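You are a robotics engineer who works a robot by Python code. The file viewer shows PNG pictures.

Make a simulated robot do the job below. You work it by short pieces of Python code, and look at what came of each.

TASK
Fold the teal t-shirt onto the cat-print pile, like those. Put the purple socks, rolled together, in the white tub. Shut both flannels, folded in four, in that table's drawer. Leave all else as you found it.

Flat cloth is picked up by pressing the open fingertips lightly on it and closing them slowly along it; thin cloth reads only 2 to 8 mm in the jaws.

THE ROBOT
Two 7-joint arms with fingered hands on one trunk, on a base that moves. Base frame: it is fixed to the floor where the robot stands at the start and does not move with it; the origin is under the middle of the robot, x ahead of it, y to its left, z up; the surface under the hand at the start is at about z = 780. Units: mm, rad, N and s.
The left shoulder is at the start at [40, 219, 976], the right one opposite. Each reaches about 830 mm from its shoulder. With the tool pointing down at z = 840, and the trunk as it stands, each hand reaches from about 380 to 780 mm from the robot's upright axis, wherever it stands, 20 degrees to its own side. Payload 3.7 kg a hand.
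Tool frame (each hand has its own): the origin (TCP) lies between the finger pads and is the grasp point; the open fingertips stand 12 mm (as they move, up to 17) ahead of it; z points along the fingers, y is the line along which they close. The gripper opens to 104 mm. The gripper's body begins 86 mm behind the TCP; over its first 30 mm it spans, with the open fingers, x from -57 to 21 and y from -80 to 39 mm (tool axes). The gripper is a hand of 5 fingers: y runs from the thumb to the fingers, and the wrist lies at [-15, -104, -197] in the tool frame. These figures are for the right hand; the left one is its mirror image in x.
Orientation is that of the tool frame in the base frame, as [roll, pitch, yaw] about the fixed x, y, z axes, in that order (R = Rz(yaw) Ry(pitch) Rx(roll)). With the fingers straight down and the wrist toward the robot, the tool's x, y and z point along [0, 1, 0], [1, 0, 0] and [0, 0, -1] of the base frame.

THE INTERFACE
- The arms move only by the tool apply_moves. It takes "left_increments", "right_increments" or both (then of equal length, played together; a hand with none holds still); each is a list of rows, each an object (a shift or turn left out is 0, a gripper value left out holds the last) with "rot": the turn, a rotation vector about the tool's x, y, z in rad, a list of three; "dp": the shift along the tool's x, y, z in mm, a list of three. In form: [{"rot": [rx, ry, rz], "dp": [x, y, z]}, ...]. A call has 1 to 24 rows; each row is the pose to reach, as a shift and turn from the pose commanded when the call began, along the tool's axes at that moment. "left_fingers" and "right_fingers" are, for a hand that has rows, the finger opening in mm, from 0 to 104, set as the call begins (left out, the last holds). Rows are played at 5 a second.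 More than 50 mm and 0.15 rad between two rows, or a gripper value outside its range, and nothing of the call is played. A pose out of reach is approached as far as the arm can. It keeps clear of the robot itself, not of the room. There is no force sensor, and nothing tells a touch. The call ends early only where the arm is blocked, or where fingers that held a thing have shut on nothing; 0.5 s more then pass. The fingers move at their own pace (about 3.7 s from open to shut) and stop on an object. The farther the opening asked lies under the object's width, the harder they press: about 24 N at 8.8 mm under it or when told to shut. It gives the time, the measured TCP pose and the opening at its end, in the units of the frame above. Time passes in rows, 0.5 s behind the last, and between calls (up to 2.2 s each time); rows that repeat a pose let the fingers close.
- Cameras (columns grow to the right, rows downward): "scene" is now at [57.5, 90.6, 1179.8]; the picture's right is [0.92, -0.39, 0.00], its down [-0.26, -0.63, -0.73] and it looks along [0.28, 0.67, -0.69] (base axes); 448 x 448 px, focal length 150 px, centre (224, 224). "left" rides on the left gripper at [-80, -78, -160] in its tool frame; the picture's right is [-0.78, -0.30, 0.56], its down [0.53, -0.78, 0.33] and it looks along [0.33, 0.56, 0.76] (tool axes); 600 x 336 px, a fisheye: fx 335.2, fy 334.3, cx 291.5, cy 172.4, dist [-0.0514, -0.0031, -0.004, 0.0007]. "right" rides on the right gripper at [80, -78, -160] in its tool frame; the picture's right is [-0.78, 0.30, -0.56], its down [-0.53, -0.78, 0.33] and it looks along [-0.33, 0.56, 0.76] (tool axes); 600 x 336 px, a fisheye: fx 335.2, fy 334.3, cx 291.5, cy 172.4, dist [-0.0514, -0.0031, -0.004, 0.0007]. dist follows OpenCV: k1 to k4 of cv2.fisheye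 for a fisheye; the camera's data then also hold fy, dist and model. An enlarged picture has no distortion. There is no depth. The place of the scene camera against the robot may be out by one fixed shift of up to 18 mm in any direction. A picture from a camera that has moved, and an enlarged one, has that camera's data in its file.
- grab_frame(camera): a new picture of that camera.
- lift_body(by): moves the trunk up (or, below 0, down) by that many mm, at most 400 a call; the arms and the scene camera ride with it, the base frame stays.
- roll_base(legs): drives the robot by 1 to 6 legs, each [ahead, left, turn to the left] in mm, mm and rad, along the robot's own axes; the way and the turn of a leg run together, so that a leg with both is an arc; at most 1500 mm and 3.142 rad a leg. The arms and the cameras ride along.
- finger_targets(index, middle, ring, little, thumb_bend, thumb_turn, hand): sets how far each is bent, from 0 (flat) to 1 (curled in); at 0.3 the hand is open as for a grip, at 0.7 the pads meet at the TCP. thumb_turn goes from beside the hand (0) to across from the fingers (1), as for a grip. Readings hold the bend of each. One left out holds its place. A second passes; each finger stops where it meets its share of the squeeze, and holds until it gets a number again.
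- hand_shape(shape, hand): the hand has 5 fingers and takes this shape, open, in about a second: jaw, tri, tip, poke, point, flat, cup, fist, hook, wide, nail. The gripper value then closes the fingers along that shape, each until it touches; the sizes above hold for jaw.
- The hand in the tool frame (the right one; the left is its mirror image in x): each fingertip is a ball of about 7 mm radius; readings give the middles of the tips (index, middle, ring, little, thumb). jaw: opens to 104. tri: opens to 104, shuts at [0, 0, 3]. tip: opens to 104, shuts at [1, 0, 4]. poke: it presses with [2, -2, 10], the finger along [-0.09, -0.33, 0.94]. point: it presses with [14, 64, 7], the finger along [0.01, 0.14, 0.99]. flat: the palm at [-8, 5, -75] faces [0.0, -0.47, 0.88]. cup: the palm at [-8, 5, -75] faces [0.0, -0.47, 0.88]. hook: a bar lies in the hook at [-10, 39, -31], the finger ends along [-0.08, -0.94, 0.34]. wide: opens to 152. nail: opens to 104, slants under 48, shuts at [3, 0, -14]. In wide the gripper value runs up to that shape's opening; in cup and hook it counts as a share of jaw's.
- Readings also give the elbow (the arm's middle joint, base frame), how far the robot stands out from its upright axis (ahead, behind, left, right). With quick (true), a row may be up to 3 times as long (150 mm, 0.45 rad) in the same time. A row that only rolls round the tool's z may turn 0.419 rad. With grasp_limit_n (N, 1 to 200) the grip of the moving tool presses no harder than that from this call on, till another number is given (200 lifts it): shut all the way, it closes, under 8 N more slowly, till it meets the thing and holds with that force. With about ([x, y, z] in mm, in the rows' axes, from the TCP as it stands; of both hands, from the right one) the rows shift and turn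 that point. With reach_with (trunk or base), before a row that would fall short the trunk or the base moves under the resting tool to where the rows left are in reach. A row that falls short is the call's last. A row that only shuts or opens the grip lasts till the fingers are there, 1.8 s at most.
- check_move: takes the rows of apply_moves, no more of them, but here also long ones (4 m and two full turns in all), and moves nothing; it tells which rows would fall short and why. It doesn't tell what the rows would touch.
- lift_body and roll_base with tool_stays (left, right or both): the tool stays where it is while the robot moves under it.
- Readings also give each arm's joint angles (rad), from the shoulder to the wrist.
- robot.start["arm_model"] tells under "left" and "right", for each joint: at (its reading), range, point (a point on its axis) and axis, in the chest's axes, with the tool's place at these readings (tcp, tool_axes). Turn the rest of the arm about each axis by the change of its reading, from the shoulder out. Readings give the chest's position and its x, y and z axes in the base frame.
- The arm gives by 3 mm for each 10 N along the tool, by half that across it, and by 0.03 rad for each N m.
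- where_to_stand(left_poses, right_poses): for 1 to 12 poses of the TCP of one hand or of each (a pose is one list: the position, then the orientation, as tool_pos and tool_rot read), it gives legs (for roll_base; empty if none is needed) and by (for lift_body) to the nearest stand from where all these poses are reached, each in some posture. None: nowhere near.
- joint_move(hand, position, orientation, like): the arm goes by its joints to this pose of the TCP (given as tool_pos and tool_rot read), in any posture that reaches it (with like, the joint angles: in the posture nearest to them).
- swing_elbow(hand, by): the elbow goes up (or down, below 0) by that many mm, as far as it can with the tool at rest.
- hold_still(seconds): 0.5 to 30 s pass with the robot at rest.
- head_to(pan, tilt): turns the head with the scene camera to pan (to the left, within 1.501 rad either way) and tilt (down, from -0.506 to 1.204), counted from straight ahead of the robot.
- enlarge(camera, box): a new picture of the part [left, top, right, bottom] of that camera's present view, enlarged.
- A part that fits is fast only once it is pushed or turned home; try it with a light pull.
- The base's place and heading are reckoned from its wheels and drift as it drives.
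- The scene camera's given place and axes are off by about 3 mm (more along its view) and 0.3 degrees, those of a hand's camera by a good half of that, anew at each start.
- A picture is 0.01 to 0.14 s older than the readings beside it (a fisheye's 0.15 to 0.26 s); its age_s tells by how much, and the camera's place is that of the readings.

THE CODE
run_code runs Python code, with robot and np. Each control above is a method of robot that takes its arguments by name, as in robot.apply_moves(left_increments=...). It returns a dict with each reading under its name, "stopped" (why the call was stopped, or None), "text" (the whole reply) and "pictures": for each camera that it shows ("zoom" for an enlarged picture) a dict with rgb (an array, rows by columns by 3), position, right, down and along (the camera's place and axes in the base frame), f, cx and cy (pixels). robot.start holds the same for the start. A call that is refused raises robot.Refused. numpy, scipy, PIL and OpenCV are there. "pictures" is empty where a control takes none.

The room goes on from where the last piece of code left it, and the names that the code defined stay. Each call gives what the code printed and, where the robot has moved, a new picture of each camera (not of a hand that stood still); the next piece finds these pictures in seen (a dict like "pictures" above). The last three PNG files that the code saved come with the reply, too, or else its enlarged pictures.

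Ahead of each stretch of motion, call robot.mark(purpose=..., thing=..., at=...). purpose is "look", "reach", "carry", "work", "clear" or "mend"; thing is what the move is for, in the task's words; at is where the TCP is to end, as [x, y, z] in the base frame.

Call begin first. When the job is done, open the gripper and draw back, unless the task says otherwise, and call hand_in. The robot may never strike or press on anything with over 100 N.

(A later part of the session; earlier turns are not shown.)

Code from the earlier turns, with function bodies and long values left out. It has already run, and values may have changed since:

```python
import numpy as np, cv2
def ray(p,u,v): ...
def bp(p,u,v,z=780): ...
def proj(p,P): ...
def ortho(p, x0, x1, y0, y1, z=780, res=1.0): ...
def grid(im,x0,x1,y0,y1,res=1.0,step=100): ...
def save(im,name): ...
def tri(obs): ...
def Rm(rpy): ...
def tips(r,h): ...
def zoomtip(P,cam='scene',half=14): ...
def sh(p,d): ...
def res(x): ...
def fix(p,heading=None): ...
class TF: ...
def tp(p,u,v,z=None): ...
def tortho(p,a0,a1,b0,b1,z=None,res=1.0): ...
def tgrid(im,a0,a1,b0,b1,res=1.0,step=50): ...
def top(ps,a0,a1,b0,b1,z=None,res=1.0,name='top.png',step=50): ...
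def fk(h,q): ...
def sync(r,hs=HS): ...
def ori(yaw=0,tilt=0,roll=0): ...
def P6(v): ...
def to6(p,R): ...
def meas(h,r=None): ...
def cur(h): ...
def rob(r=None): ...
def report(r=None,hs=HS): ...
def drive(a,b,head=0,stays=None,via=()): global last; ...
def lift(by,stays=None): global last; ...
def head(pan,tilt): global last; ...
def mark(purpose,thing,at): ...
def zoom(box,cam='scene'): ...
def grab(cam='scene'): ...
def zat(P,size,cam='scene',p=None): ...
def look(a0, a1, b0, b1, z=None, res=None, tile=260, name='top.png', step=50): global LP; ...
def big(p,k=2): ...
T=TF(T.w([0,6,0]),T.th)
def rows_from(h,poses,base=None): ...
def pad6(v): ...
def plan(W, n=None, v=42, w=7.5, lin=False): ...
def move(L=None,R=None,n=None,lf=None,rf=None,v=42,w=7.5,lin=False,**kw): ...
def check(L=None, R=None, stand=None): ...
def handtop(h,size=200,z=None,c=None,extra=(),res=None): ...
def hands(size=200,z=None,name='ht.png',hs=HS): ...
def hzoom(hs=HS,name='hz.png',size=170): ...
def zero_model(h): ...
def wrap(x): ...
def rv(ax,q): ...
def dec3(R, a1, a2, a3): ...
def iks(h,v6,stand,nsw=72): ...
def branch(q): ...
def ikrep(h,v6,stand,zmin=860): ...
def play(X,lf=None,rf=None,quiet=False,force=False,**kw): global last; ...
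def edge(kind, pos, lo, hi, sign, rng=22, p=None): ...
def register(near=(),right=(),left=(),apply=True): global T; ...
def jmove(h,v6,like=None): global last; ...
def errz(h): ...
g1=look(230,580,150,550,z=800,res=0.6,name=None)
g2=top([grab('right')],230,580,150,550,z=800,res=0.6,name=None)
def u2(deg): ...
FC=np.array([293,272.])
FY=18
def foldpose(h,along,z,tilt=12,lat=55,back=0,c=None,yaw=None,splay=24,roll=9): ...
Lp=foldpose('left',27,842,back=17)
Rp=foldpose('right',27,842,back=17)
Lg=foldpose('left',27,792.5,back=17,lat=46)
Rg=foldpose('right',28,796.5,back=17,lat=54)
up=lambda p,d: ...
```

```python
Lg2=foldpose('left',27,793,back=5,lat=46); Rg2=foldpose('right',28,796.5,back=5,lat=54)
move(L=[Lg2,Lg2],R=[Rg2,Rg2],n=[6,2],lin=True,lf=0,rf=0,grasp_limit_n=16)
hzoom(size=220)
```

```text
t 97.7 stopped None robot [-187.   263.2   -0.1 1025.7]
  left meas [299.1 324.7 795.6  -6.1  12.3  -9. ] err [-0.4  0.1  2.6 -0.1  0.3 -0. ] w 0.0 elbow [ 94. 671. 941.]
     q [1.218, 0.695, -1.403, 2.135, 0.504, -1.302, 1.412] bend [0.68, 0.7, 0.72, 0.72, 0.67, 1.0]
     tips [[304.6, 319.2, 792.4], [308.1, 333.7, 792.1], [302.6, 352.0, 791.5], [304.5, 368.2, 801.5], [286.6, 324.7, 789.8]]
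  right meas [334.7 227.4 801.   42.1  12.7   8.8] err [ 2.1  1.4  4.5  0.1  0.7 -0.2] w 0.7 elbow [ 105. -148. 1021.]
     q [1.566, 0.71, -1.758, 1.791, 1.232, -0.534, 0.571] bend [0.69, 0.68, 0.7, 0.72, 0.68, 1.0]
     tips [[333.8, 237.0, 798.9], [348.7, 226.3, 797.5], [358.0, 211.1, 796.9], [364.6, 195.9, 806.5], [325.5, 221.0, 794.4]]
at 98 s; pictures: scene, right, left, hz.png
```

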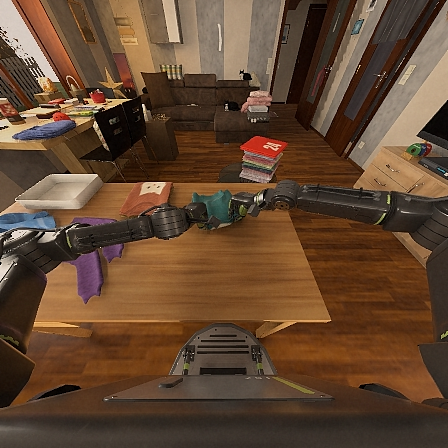

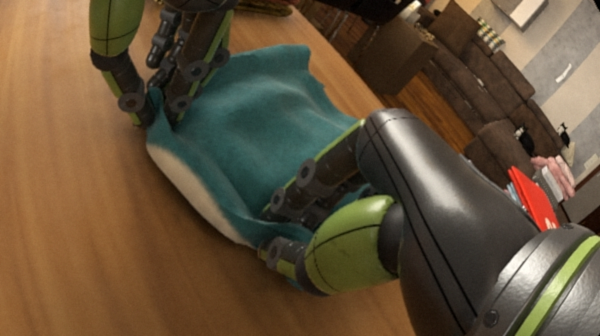

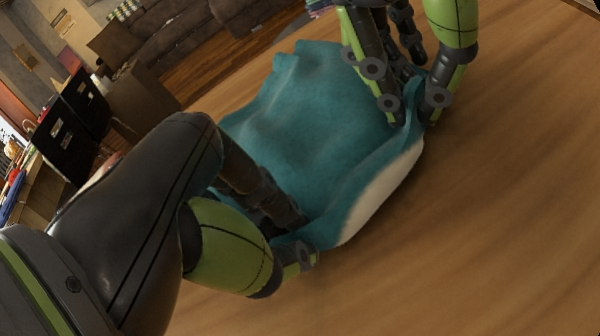

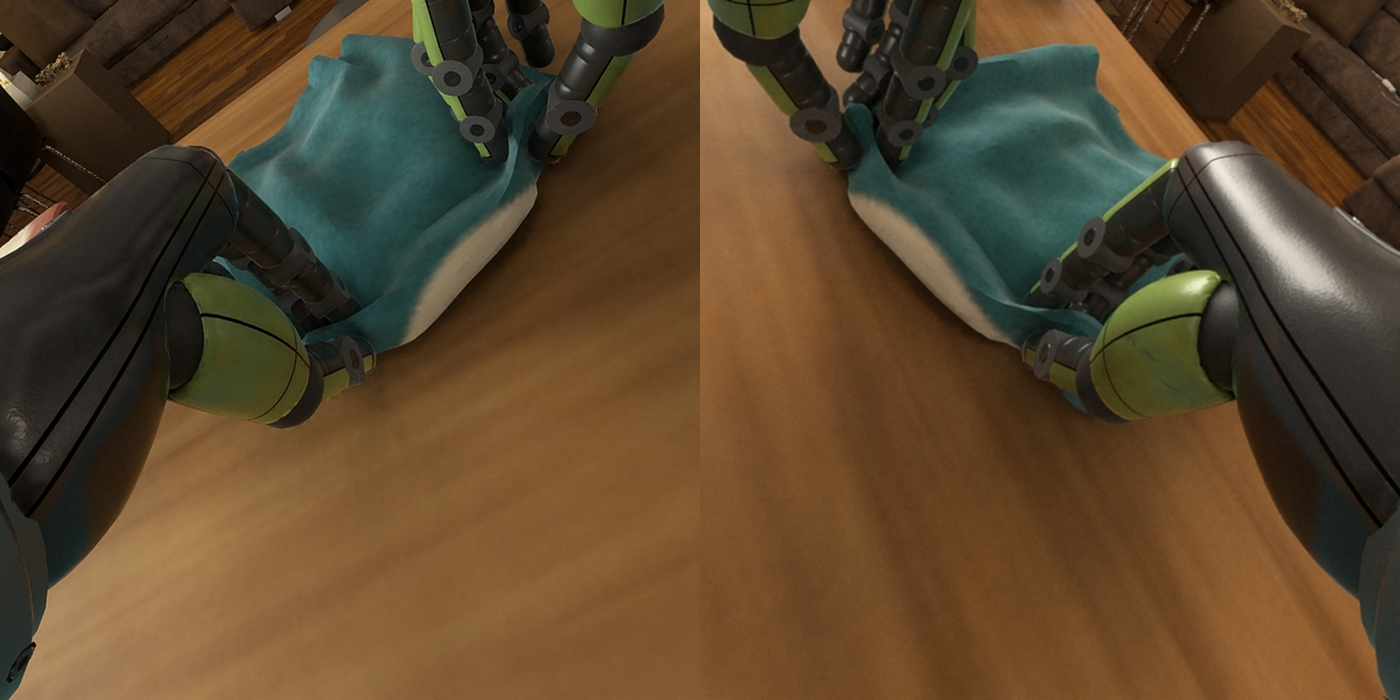

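```python
def pair(a,b,z,yaw=0,tilt=0,half=54,dz=2):
    L=foldpose('left',0,z-dz,tilt=tilt,lat=half,c=(a,b),yaw=yaw); R=foldpose('right',0,z+dz,tilt=tilt,lat=half,c=(a,b),yaw=yaw); return L,R
def pmove(ps,**kw): return move(L=[p[0] for p in ps],R=[p[1] for p in ps],**kw)
mark('carry','teal t-shirt',(525,595,850))
pmove([pair(322,277,840,18,12,53),pair(345,280,940,15,8,54),pair(345,272,1005,8,3,54),pair(335,263,1045,0,0,54)],n=[3,5,4,4])
z1=zat([335,263,940],380); save(big(z1),'c.png'); hzoom(size=300)
```

```text
t 101.9 stopped None robot [-187.   263.2   -0.1 1026.1]
  left meas [ 334.3  317.6 1042.8  -23.9    0.3   -8.9] err [-0.7  0.6 -0.2  0.1  0.3  0.1] w 0.0 elbow [ 133.  622. 1083.]
     q [1.738, 0.508, -1.107, 1.571, 1.422, -1.513, 0.7] bend [0.68, 0.7, 0.72, 0.72, 0.67, 1.0]
     tips [[335.2, 308.1, 1039.2], [344.8, 323.7, 1037.7], [345.2, 342.8, 1038.7], [353.8, 356.8, 1048.5], [322.5, 320.7, 1039.7]]
  right meas [ 335.   209.2 1046.5   23.8    0.1    8.7] err [-0.   0.2 -0.5 -0.2  0.1 -0.3] w 0.0 elbow [  94. -108. 1167.]
     q [2.101, 0.562, -1.634, 1.555, 1.749, -1.187, 0.688] bend [0.67, 0.69, 0.72, 0.72, 0.69, 1.0]
     tips [[336.6, 218.5, 1043.2], [346.0, 204.4, 1041.3], [345.9, 184.9, 1041.9], [354.5, 170.4, 1051.7], [325.4, 205.5, 1043.5]]
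at 104 s; pictures: scene, right, left, c.png, hz.png
```

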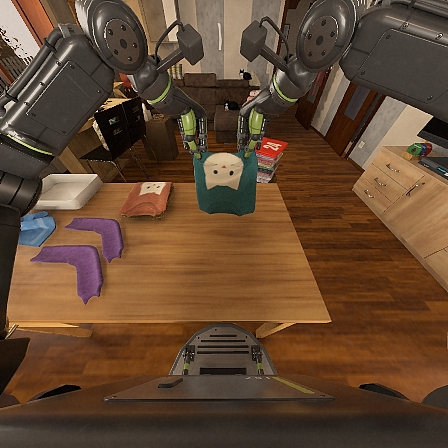

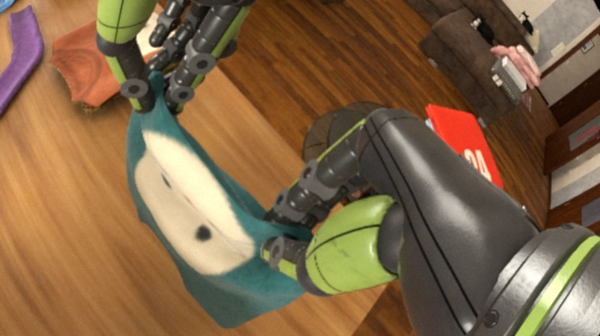

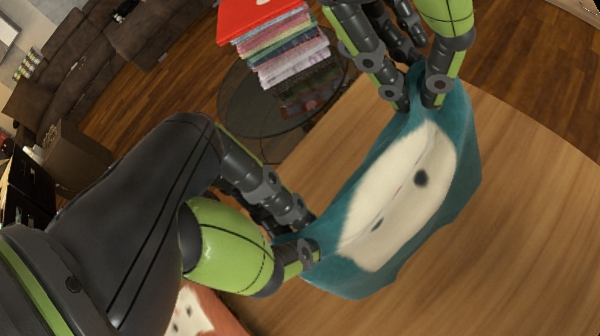

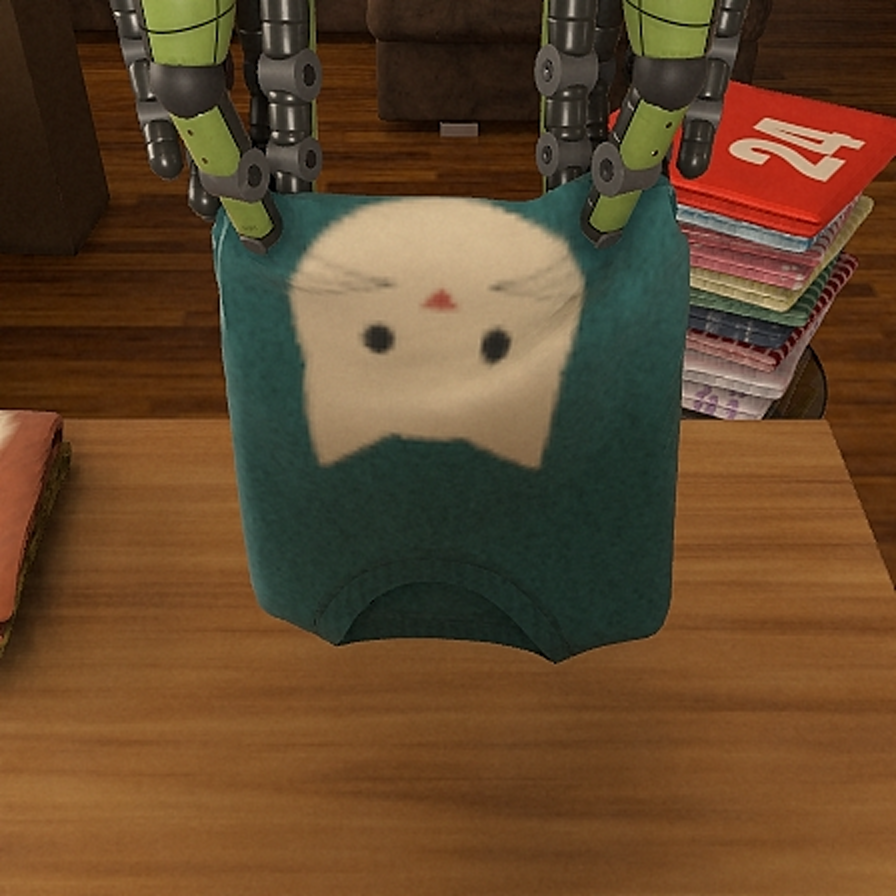

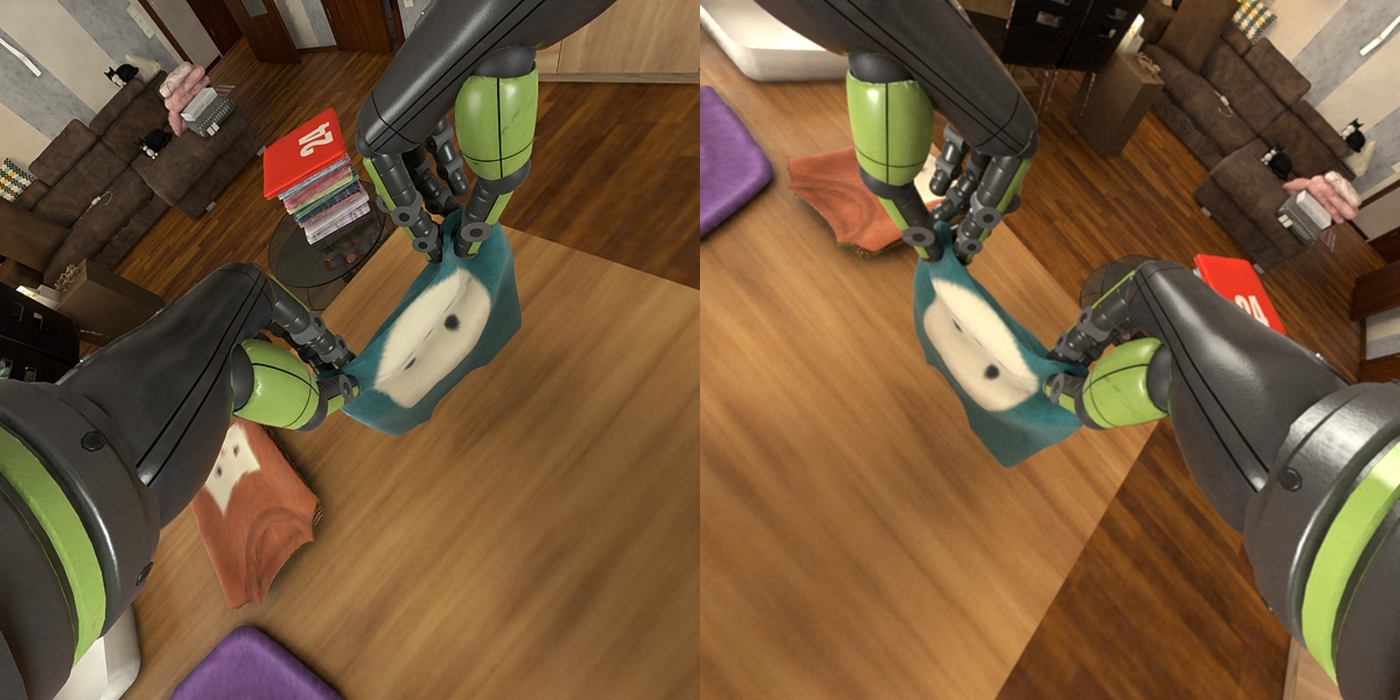

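```python
print(T.t(bp(z1,169,322.5,850)),T.t(bp(z1,278,330.5,850)),T.t(bp(z1,169,322.5,830)),T.t(bp(z1,278,330.5,830)))
pL=grab('left'); pR=grab('right')
for nm,(u,v) in dict(cl=(169,322.5),cr=(278,330.5)).items():
    for z in(830,850,870): print(nm,z,proj(pL,bp(z1,u,v,z)).round(),proj(pR,bp(z1,u,v,z)).round())
drive(-175,592,0)
register(near=[(330,430),(520,620),(1000,1080)],right=[(20,120),(300,420)]); report()
z1=zat([400,592,900],420); save(big(z1),'c.png'); hzoom(size=300)
```

```text
[306.92813986 314.63708006 850.        ] [296.49458409 212.67605874 850.        ] [326.92303859 317.27765858 830.        ] [315.9225958 209.7767828 830.       ]
cl 830 [[378. 284.]] [[144. 213.]]
cl 850 [[389. 291.]] [[133. 219.]]
cl 870 [[402. 300.]] [[120. 226.]]
cr 830 [[444. 218.]] [[196. 289.]]
cr 850 [[456. 225.]] [[184. 296.]]
cr 870 [[469. 232.]] [[172. 305.]]
near 330 430 1.0 18.8
near 520 620 -13.0 4.9
near 1000 1080 -6.5 4.0
right 20 120 1.5 9.4
right 300 420 2.0 8.8
shift [-2.3  0.5] deg 0.33
t 106.4 stopped None robot [-170.5  593.7   -0.4 1026.2]
  left meas [ 352.3  646.4 1041.9  -24.1    0.3   -9. ] err [0. 0. 0. 0. 0. 0.] w 0.0 elbow [ 152.  950. 1083.]
     q [1.737, 0.508, -1.108, 1.573, 1.421, -1.513, 0.702] bend [0.68, 0.7, 0.72, 0.72, 0.67, 1.0]
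     tips [[353.2, 636.9, 1038.3], [362.9, 652.5, 1036.8], [363.3, 671.6, 1037.7], [372.0, 685.6, 1047.5], [340.6, 649.6, 1038.8]]
  right meas [ 352.4  538.4 1046.    23.8    0.1    8.8] err [0. 0. 0. 0. 0. 0.] w 0.0 elbow [ 110.  222. 1166.]
     q [2.1, 0.562, -1.632, 1.555, 1.749, -1.185, 0.684] bend [0.67, 0.69, 0.72, 0.72, 0.69, 1.0]
     tips [[354.0, 547.6, 1042.7], [363.4, 533.5, 1040.8], [363.3, 514.0, 1041.4], [371.9, 499.6, 1051.2], [342.8, 534.7, 1043.0]]
at 108 s; pictures: scene, right, left, c.png, hz.png
```

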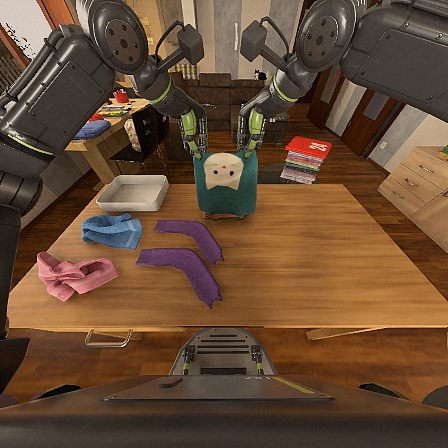

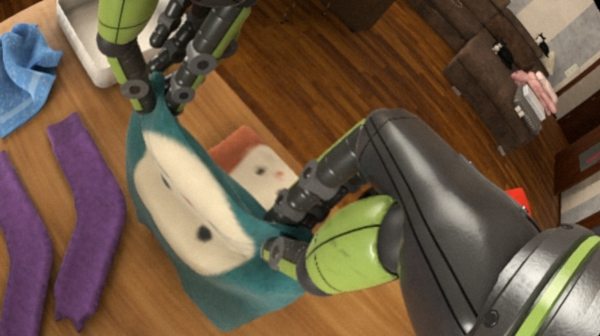

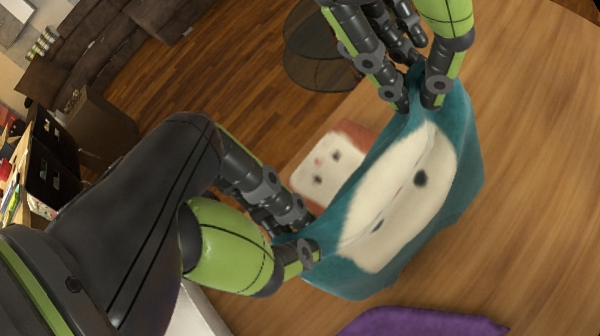

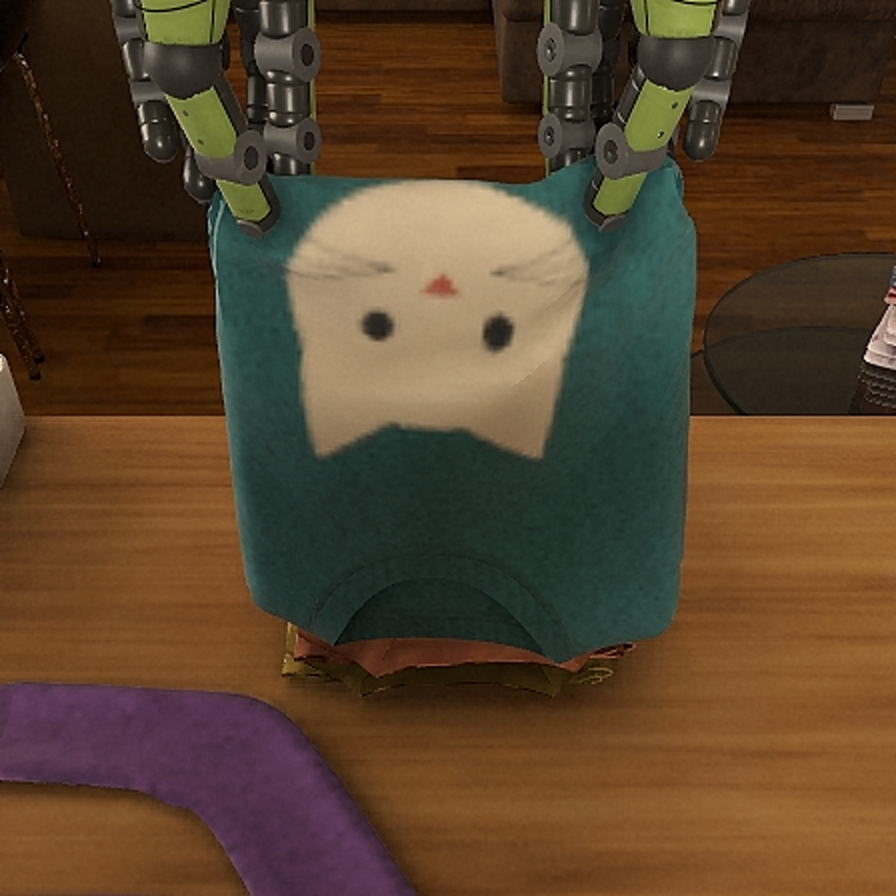

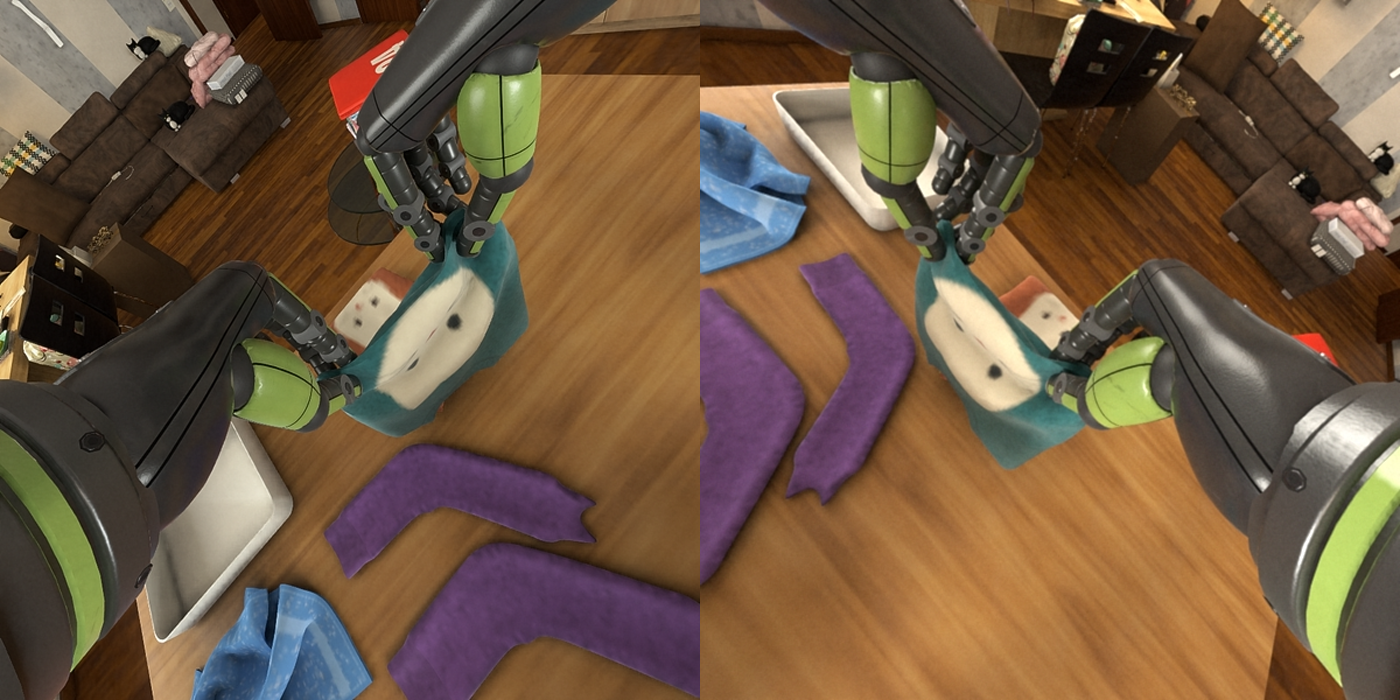

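```python
register(near=[(150,250),(330,430),(730,800)],right=[(20,120),(300,420)])
print(edge('a',595,150,350,-1),edge('a',595,740,830,-1),edge('b',1182,50,150,-1))
look(-80,620,-30,1230)
zz=zat([340,592,840],220); zl=zat([340,592,850],200,'left'); zr=zat([340,592,850],200,'right')
save(np.hstack([cv2.resize(p['rgb'],(600,600),interpolation=cv2.INTER_CUBIC) for p in(zz,zl,zr)]),'c.png'); print(zl['rgb'].shape)
```

```text
near 150 250 5.0 18.9
near 330 430 5.5 19.0
near 730 800 -0.5 18.2
right 20 120 0.5 9.0
right 300 420 -0.5 8.4
shift [ 6.8 -1.7] deg 0.45
(np.float64(598.0), np.float64(9.21751635793556)) (np.float64(603.0), np.float64(11.859815765149033)) (np.float64(1188.5), np.float64(18.56023286315893))
(600, 600, 3)
at 108 s; pictures: top.png, c.png
```

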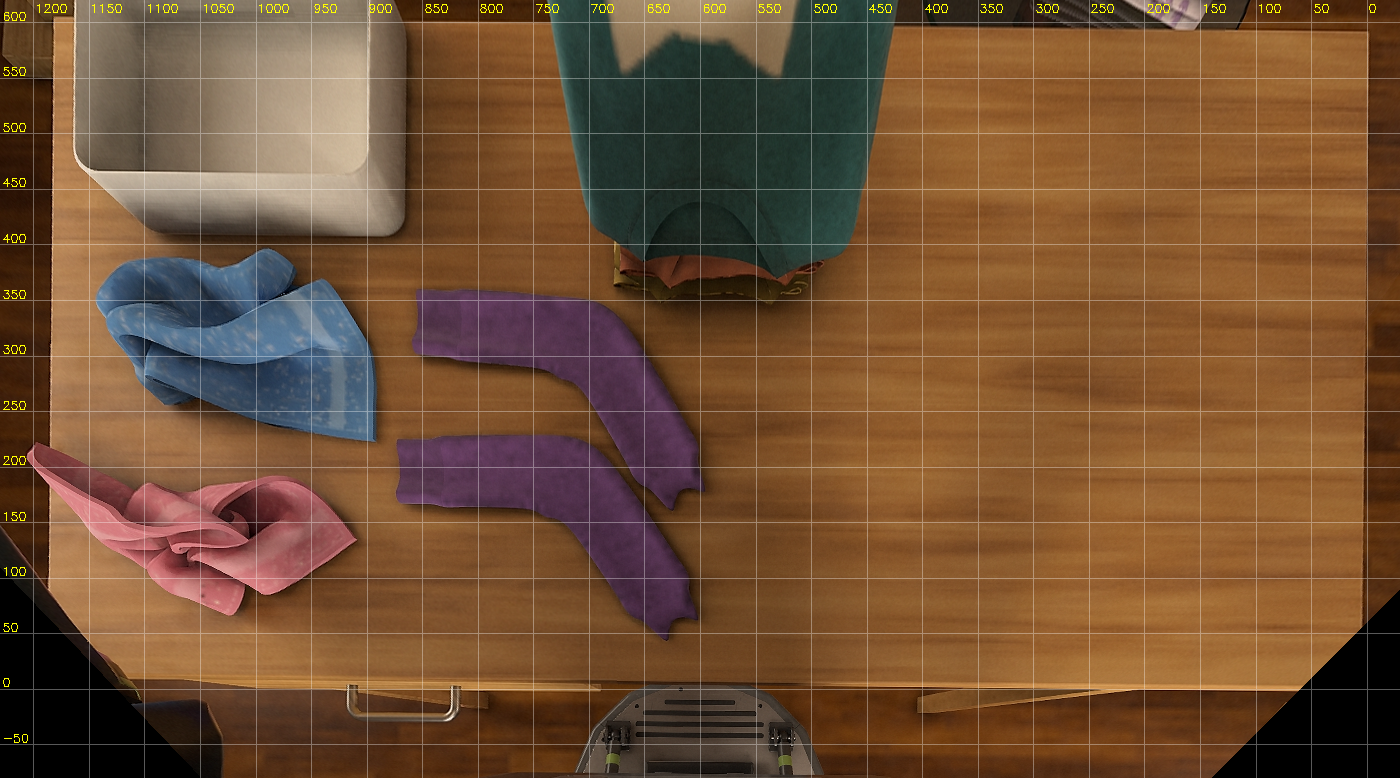

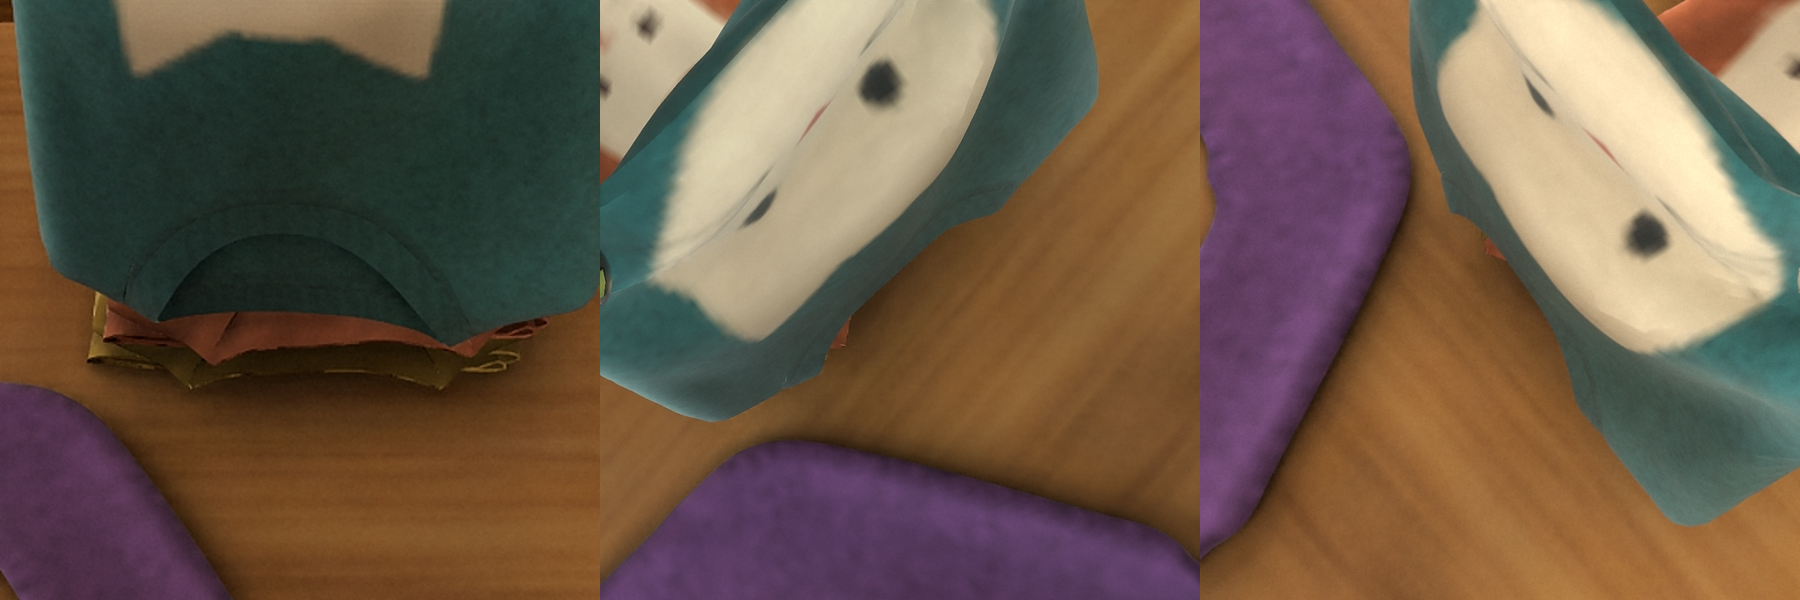

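```python
DEPTH=596.;LEN=1186.
def register(near=(),right=(),left=(),far=(),apply=True):
    global T
    p=grab(); rows=[];rhs=[]
    for lo,hi in near:
        e,g=edge('a',0,lo,hi,1,p=p); rows.append([1,0,-(lo+hi)/2]); rhs.append(e)
    for lo,hi in far:
        e,g=edge('a',DEPTH,lo,hi,-1,p=p); rows.append([1,0,-(lo+hi)/2]); rhs.append(e-DEPTH)
    for lo,hi in right:
        e,g=edge('b',0,lo,hi,1,p=p); rows.append([0,1,(lo+hi)/2]); rhs.append(e)
    for lo,hi in left:
        e,g=edge('b',LEN,lo,hi,-1,p=p); rows.append([0,1,(lo+hi)/2]); rhs.append(e-LEN)
    A=np.array(rows,float); x=np.linalg.lstsq(A,np.array(rhs),rcond=None)[0]; print('edges',np.round(rhs,1),'shift',x[:2].round(1),'deg',np.degrees(x[2]).round(2),'res',(A@x-rhs).round(1))
    if apply: T=TF(T.w([x[0],x[1],0]),T.th+x[2])
register(near=[(100,200),(330,400)],far=[(330,420),(750,840)],right=[(100,200),(400,550)],left=[(250,330),(400,500)])
k=448/600
def ttri(obs): X,r_=tri(obs); return T.t(X).round(1),r_
print('collar L',ttri([(zz,157*k,322*k),(zl,784-600,388),(zr,1450-1200,212)]))
print('collar R',ttri([(zz,453*k,346*k),(zl,998-600,212),(zr,1580-1200,408)]))
print('pile collar',tp(zz,212*k,364*k,812),tp(zz,467*k,357*k,812),'olive',tp(zz,190*k,389*k,786),tp(zz,440*k,391*k,786),'sides',tp(zz,103*k,335*k,802),tp(zz,549*k,322*k,802),tp(zz,87*k,360*k,785),tp(zz,520*k,358*k,788))
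report()
```

```text
edges [-0.5  1.5  2.5  7.   0.5 -3.   1.  -0.5] shift [-2.   3.2] deg -0.63 res [ 0.1  0.5 -0.4 -0.3  1.1  1.  -0.9 -1.2]
collar L (array([326.6, 643. , 835. ]), array([2.1, 3.2, 5.2]))
collar R (array([310.5, 540. , 842.3]), array([1.4, 2.7, 3.9]))
pile collar [328.8 625.9 812. ] [332.3 529.7 812. ] olive [339.6 636.1 786. ] [338.5 537.6 786. ] sides [353.7 670.  802. ] [360.7 494.3 802. ] [356.2 678.3 785. ] [354.4 504.8 788. ]
t 106.4 stopped None robot [-177.2  591.6   -0.2 1026.2]
  left meas [ 345.5  645.9 1041.9  -23.9    0.3   -9. ] err [0. 0. 0. 0. 0. 0.] w 0.0 elbow [ 144.  949. 1083.]
     q [1.737, 0.508, -1.108, 1.573, 1.421, -1.513, 0.702] bend [0.68, 0.7, 0.72, 0.72, 0.67, 1.0]
     tips [[346.4, 636.5, 1038.3], [356.0, 652.1, 1036.8], [356.3, 671.2, 1037.7], [365.0, 685.2, 1047.5], [333.7, 649.1, 1038.8]]
  right meas [ 345.9  537.9 1046.    24.     0.1    8.8] err [0. 0. 0. 0. 0. 0.] w 0.0 elbow [ 104.  220. 1166.]
     q [2.1, 0.562, -1.632, 1.555, 1.749, -1.185, 0.684] bend [0.67, 0.69, 0.72, 0.72, 0.69, 1.0]
     tips [[347.5, 547.2, 1042.7], [356.9, 533.1, 1040.8], [356.8, 513.6, 1041.4], [365.5, 499.2, 1051.2], [336.3, 534.2, 1043.0]]
at 108 s; pictures: 403_zoom.png, 404_zoom.png, 405_zoom.png
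```

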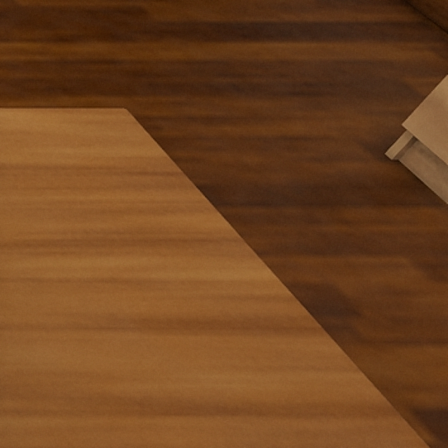

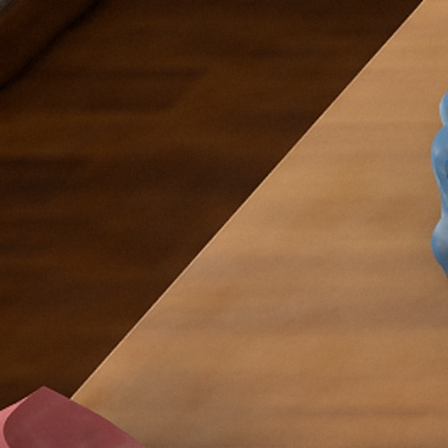

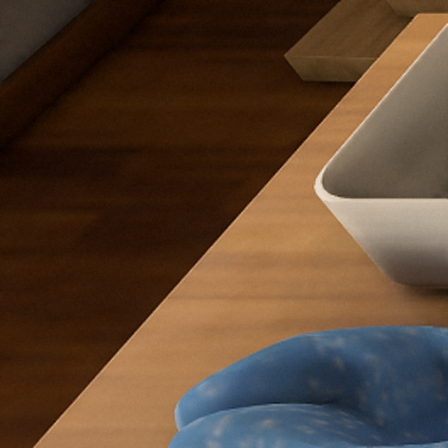

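```python
ps=[pair(308,587,1040,0,0),pair(320,586,1019,0,-3),pair(375,586,1003,0,-8),pair(430,586,966,0,-10),pair(484,586,916,0,-6),pair(519,586,870,0,0)]
pmove(ps,n=[3,3,4,3,3,4])
z1=zat([430,586,830],330); save(big(z1),'c.png'); hzoom(size=300)
look(280,620,430,750,z=835,res=0.45)
```

```text
t 112.5 stopped None robot [-177.1  591.7   -0.2 1026.4]
  left meas [519.3 639.4 868.6 -23.8   0.2  -8.8] err [ 0.3 -0.6  0.6  0.2  0.2  0.2] w 0.0 elbow [ 179.  851. 1013.]
     q [1.504, 0.185, -1.199, 0.75, 1.321, -1.098, 0.15] bend [0.67, 0.7, 0.72, 0.72, 0.67, 1.0]
     tips [[520.3, 629.9, 864.9], [529.9, 645.6, 863.6], [530.2, 664.6, 864.6], [538.8, 678.6, 874.4], [507.6, 642.5, 865.5]]
  right meas [519.6 531.  871.8  24.1  -0.1   8.8] err [ 0.6 -1.  -0.2  0.1 -0.1 -0.2] w 0.0 elbow [ 175.  321. 1057.]
     q [1.672, 0.225, -1.66, 0.742, 1.765, -0.942, 0.119] bend [0.67, 0.68, 0.72, 0.72, 0.69, 1.0]
     tips [[523.5, 540.2, 868.1], [531.9, 526.0, 864.8], [530.6, 506.7, 867.1], [539.4, 492.3, 876.9], [510.0, 527.2, 868.9]]
at 116 s; pictures: scene, right, left, c.png, hz.png, top.png
```

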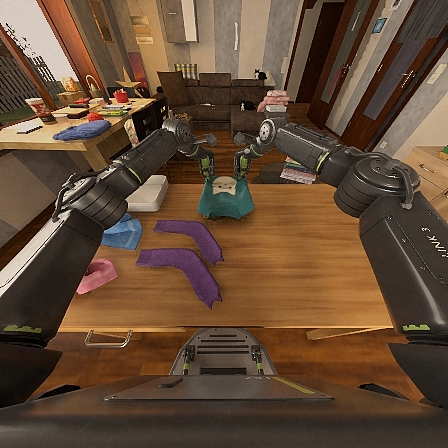

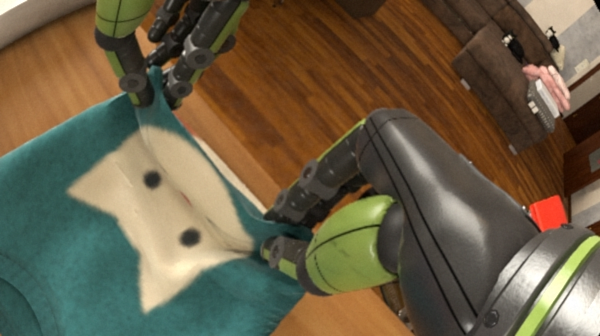

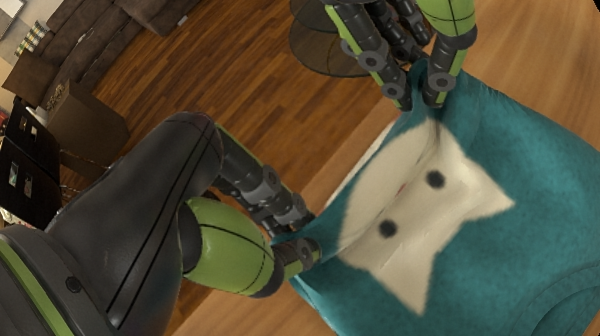

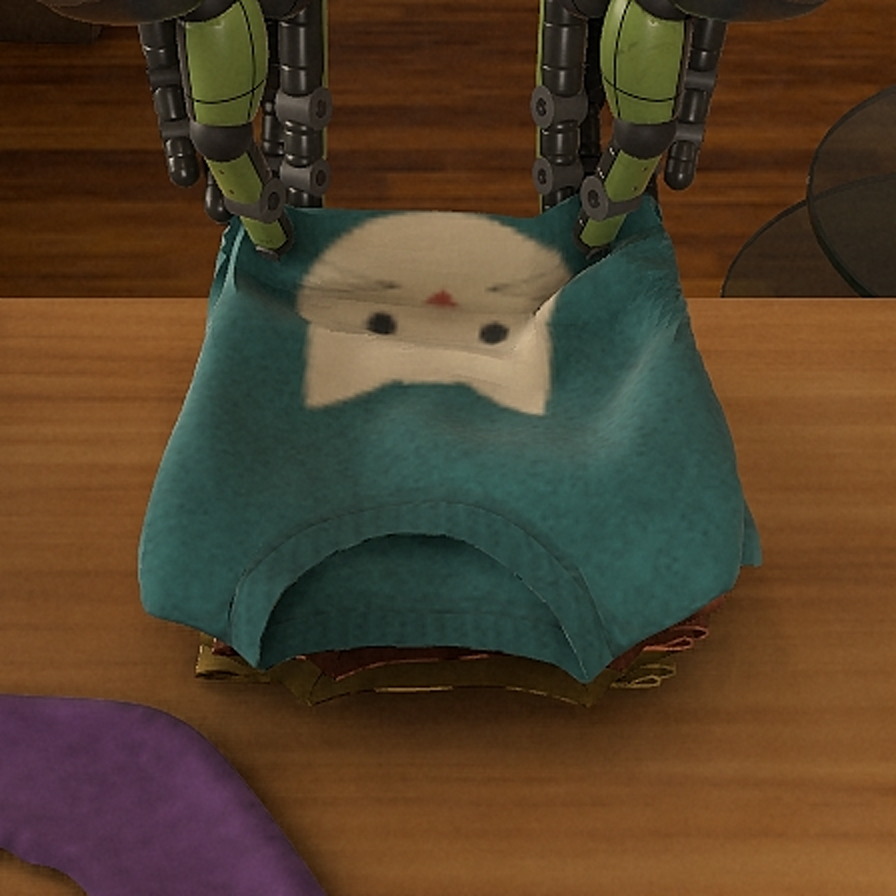

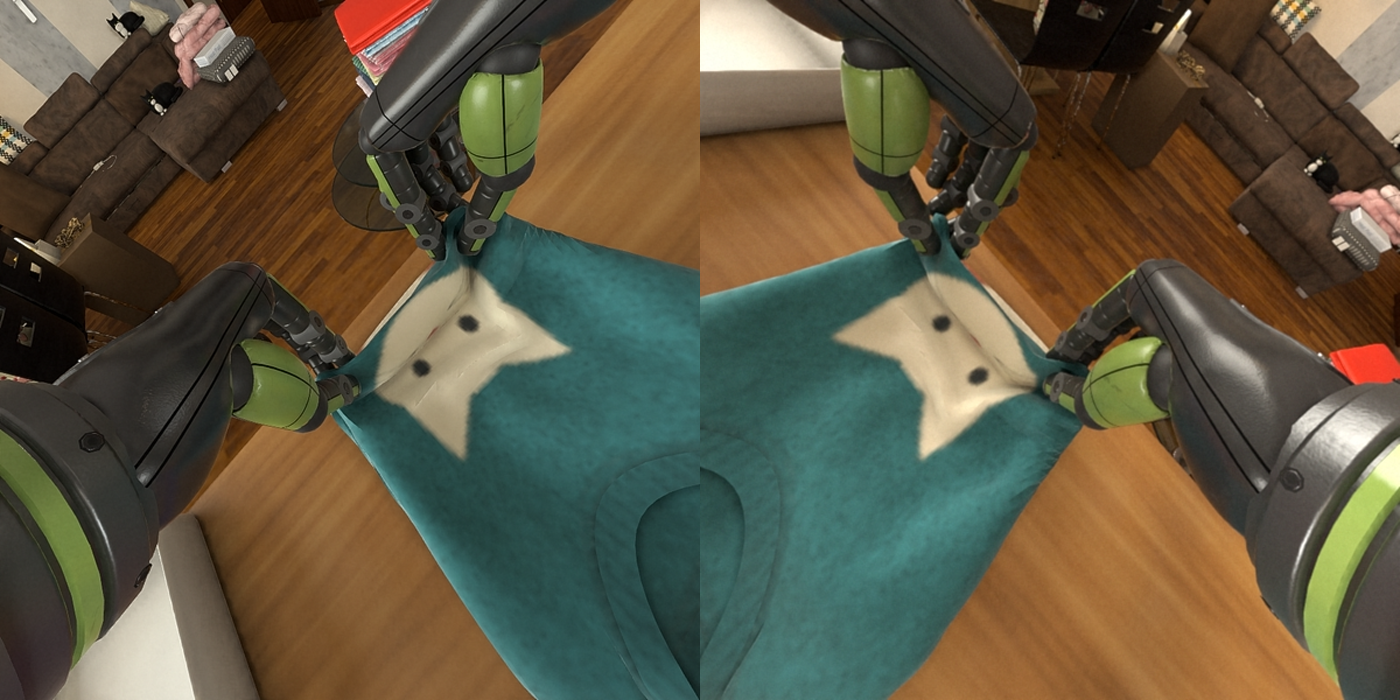

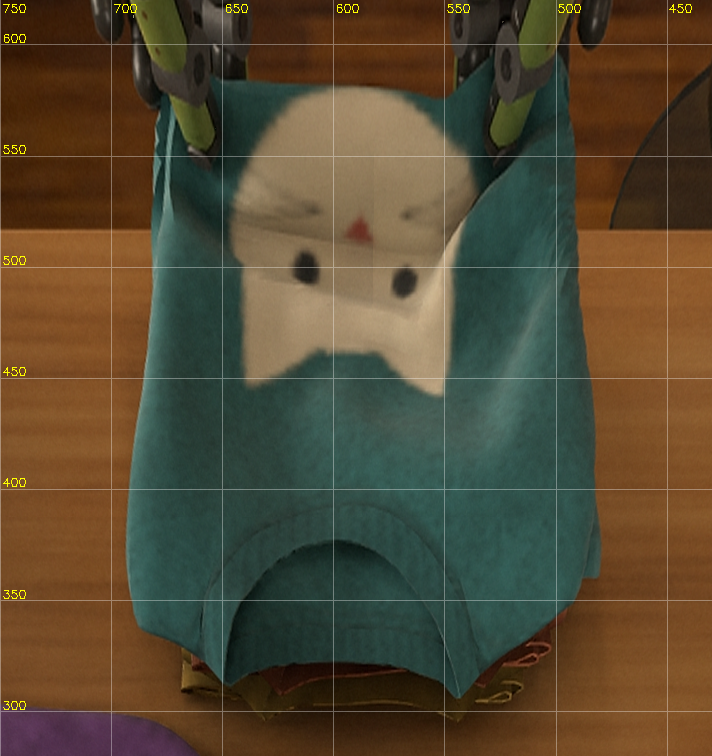

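```python
zl=zat([390,590,840],330,'left'); zr=zat([390,590,840],330,'right')
pL=grab('left'); pR=grab('right')
save(np.vstack([big(pL),big(pR)]),'c.png')
print('eyeL',ttri([(z1,381/2,324/2),(pL,388,229),(pR,152,179)]),'eyeR',ttri([(z1,493/2,333/2),(pL,436,179),(pR,190,238)]))
print('earL',ttri([(z1,307/2,409/2),(pL,421,316),(pR,68,192)]),'earR',ttri([(z1,545/2,415/2),(pL,515,204),(pR,146,314)]))
```

```text
eyeL (array([486.4, 607.8, 845.8]), array([4.5, 5.7, 1.6])) eyeR (array([481.9, 564.7, 845.5]), array([4.9, 5.2, 1. ]))
earL (array([435.8, 633.9, 843.1]), array([4.5, 5.6, 1.3])) earR (array([430.3, 547.6, 846. ]), array([4.3, 4.2, 0.3]))
at 119 s; pictures: c.png
```

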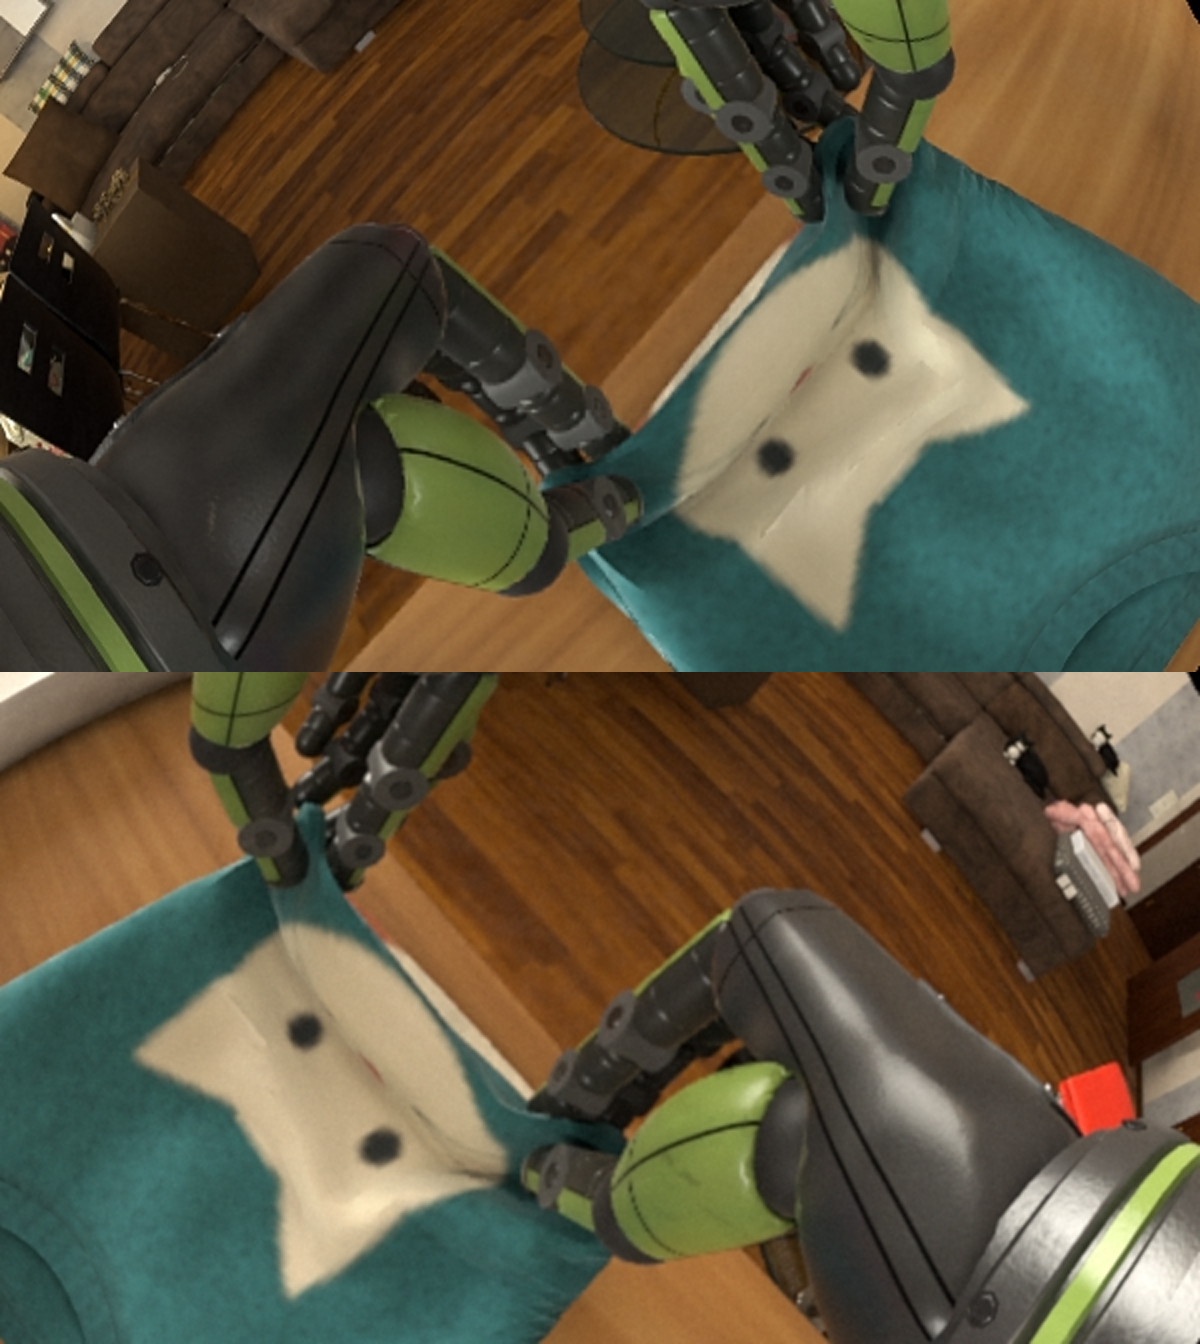

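```python
pmove([pair(535,585,862,1,4),pair(542,585,849,1,6)],n=[3,3])
z1=zat([430,586,830],330); save(big(z1),'c.png'); hzoom(size=260)
```

```text
t 122.9 stopped None robot [-177.1  591.7   -0.2 1026.4]
  left meas [541.2 638.1 848.4 -22.9   6.1  -8.9] err [ 0.1 -0.9  1.4  0.1  0.1  0.1] w 0.0 elbow [177. 850. 996.]
     q [1.447, 0.185, -1.185, 0.731, 1.285, -0.951, 0.124] bend [0.67, 0.7, 0.72, 0.72, 0.67, 1.0]
     tips [[542.6, 628.5, 845.3], [552.5, 644.3, 843.5], [552.0, 663.4, 844.3], [559.5, 677.9, 854.3], [530.3, 639.8, 844.1]]
  right meas [543.4 530.8 851.7  24.9   6.    9.2] err [ 0.5 -0.2  0.7 -0.1 -0.   0.2] w 0.0 elbow [ 176.  324. 1034.]
     q [1.595, 0.216, -1.609, 0.682, 1.758, -0.813, 0.016] bend [0.67, 0.68, 0.72, 0.72, 0.69, 1.0]
     tips [[547.4, 540.3, 848.8], [556.4, 526.3, 845.7], [555.2, 507.0, 848.8], [563.2, 492.1, 856.7], [534.2, 527.0, 847.7]]
at 123 s; pictures: scene, right, left, c.png, hz.png
```

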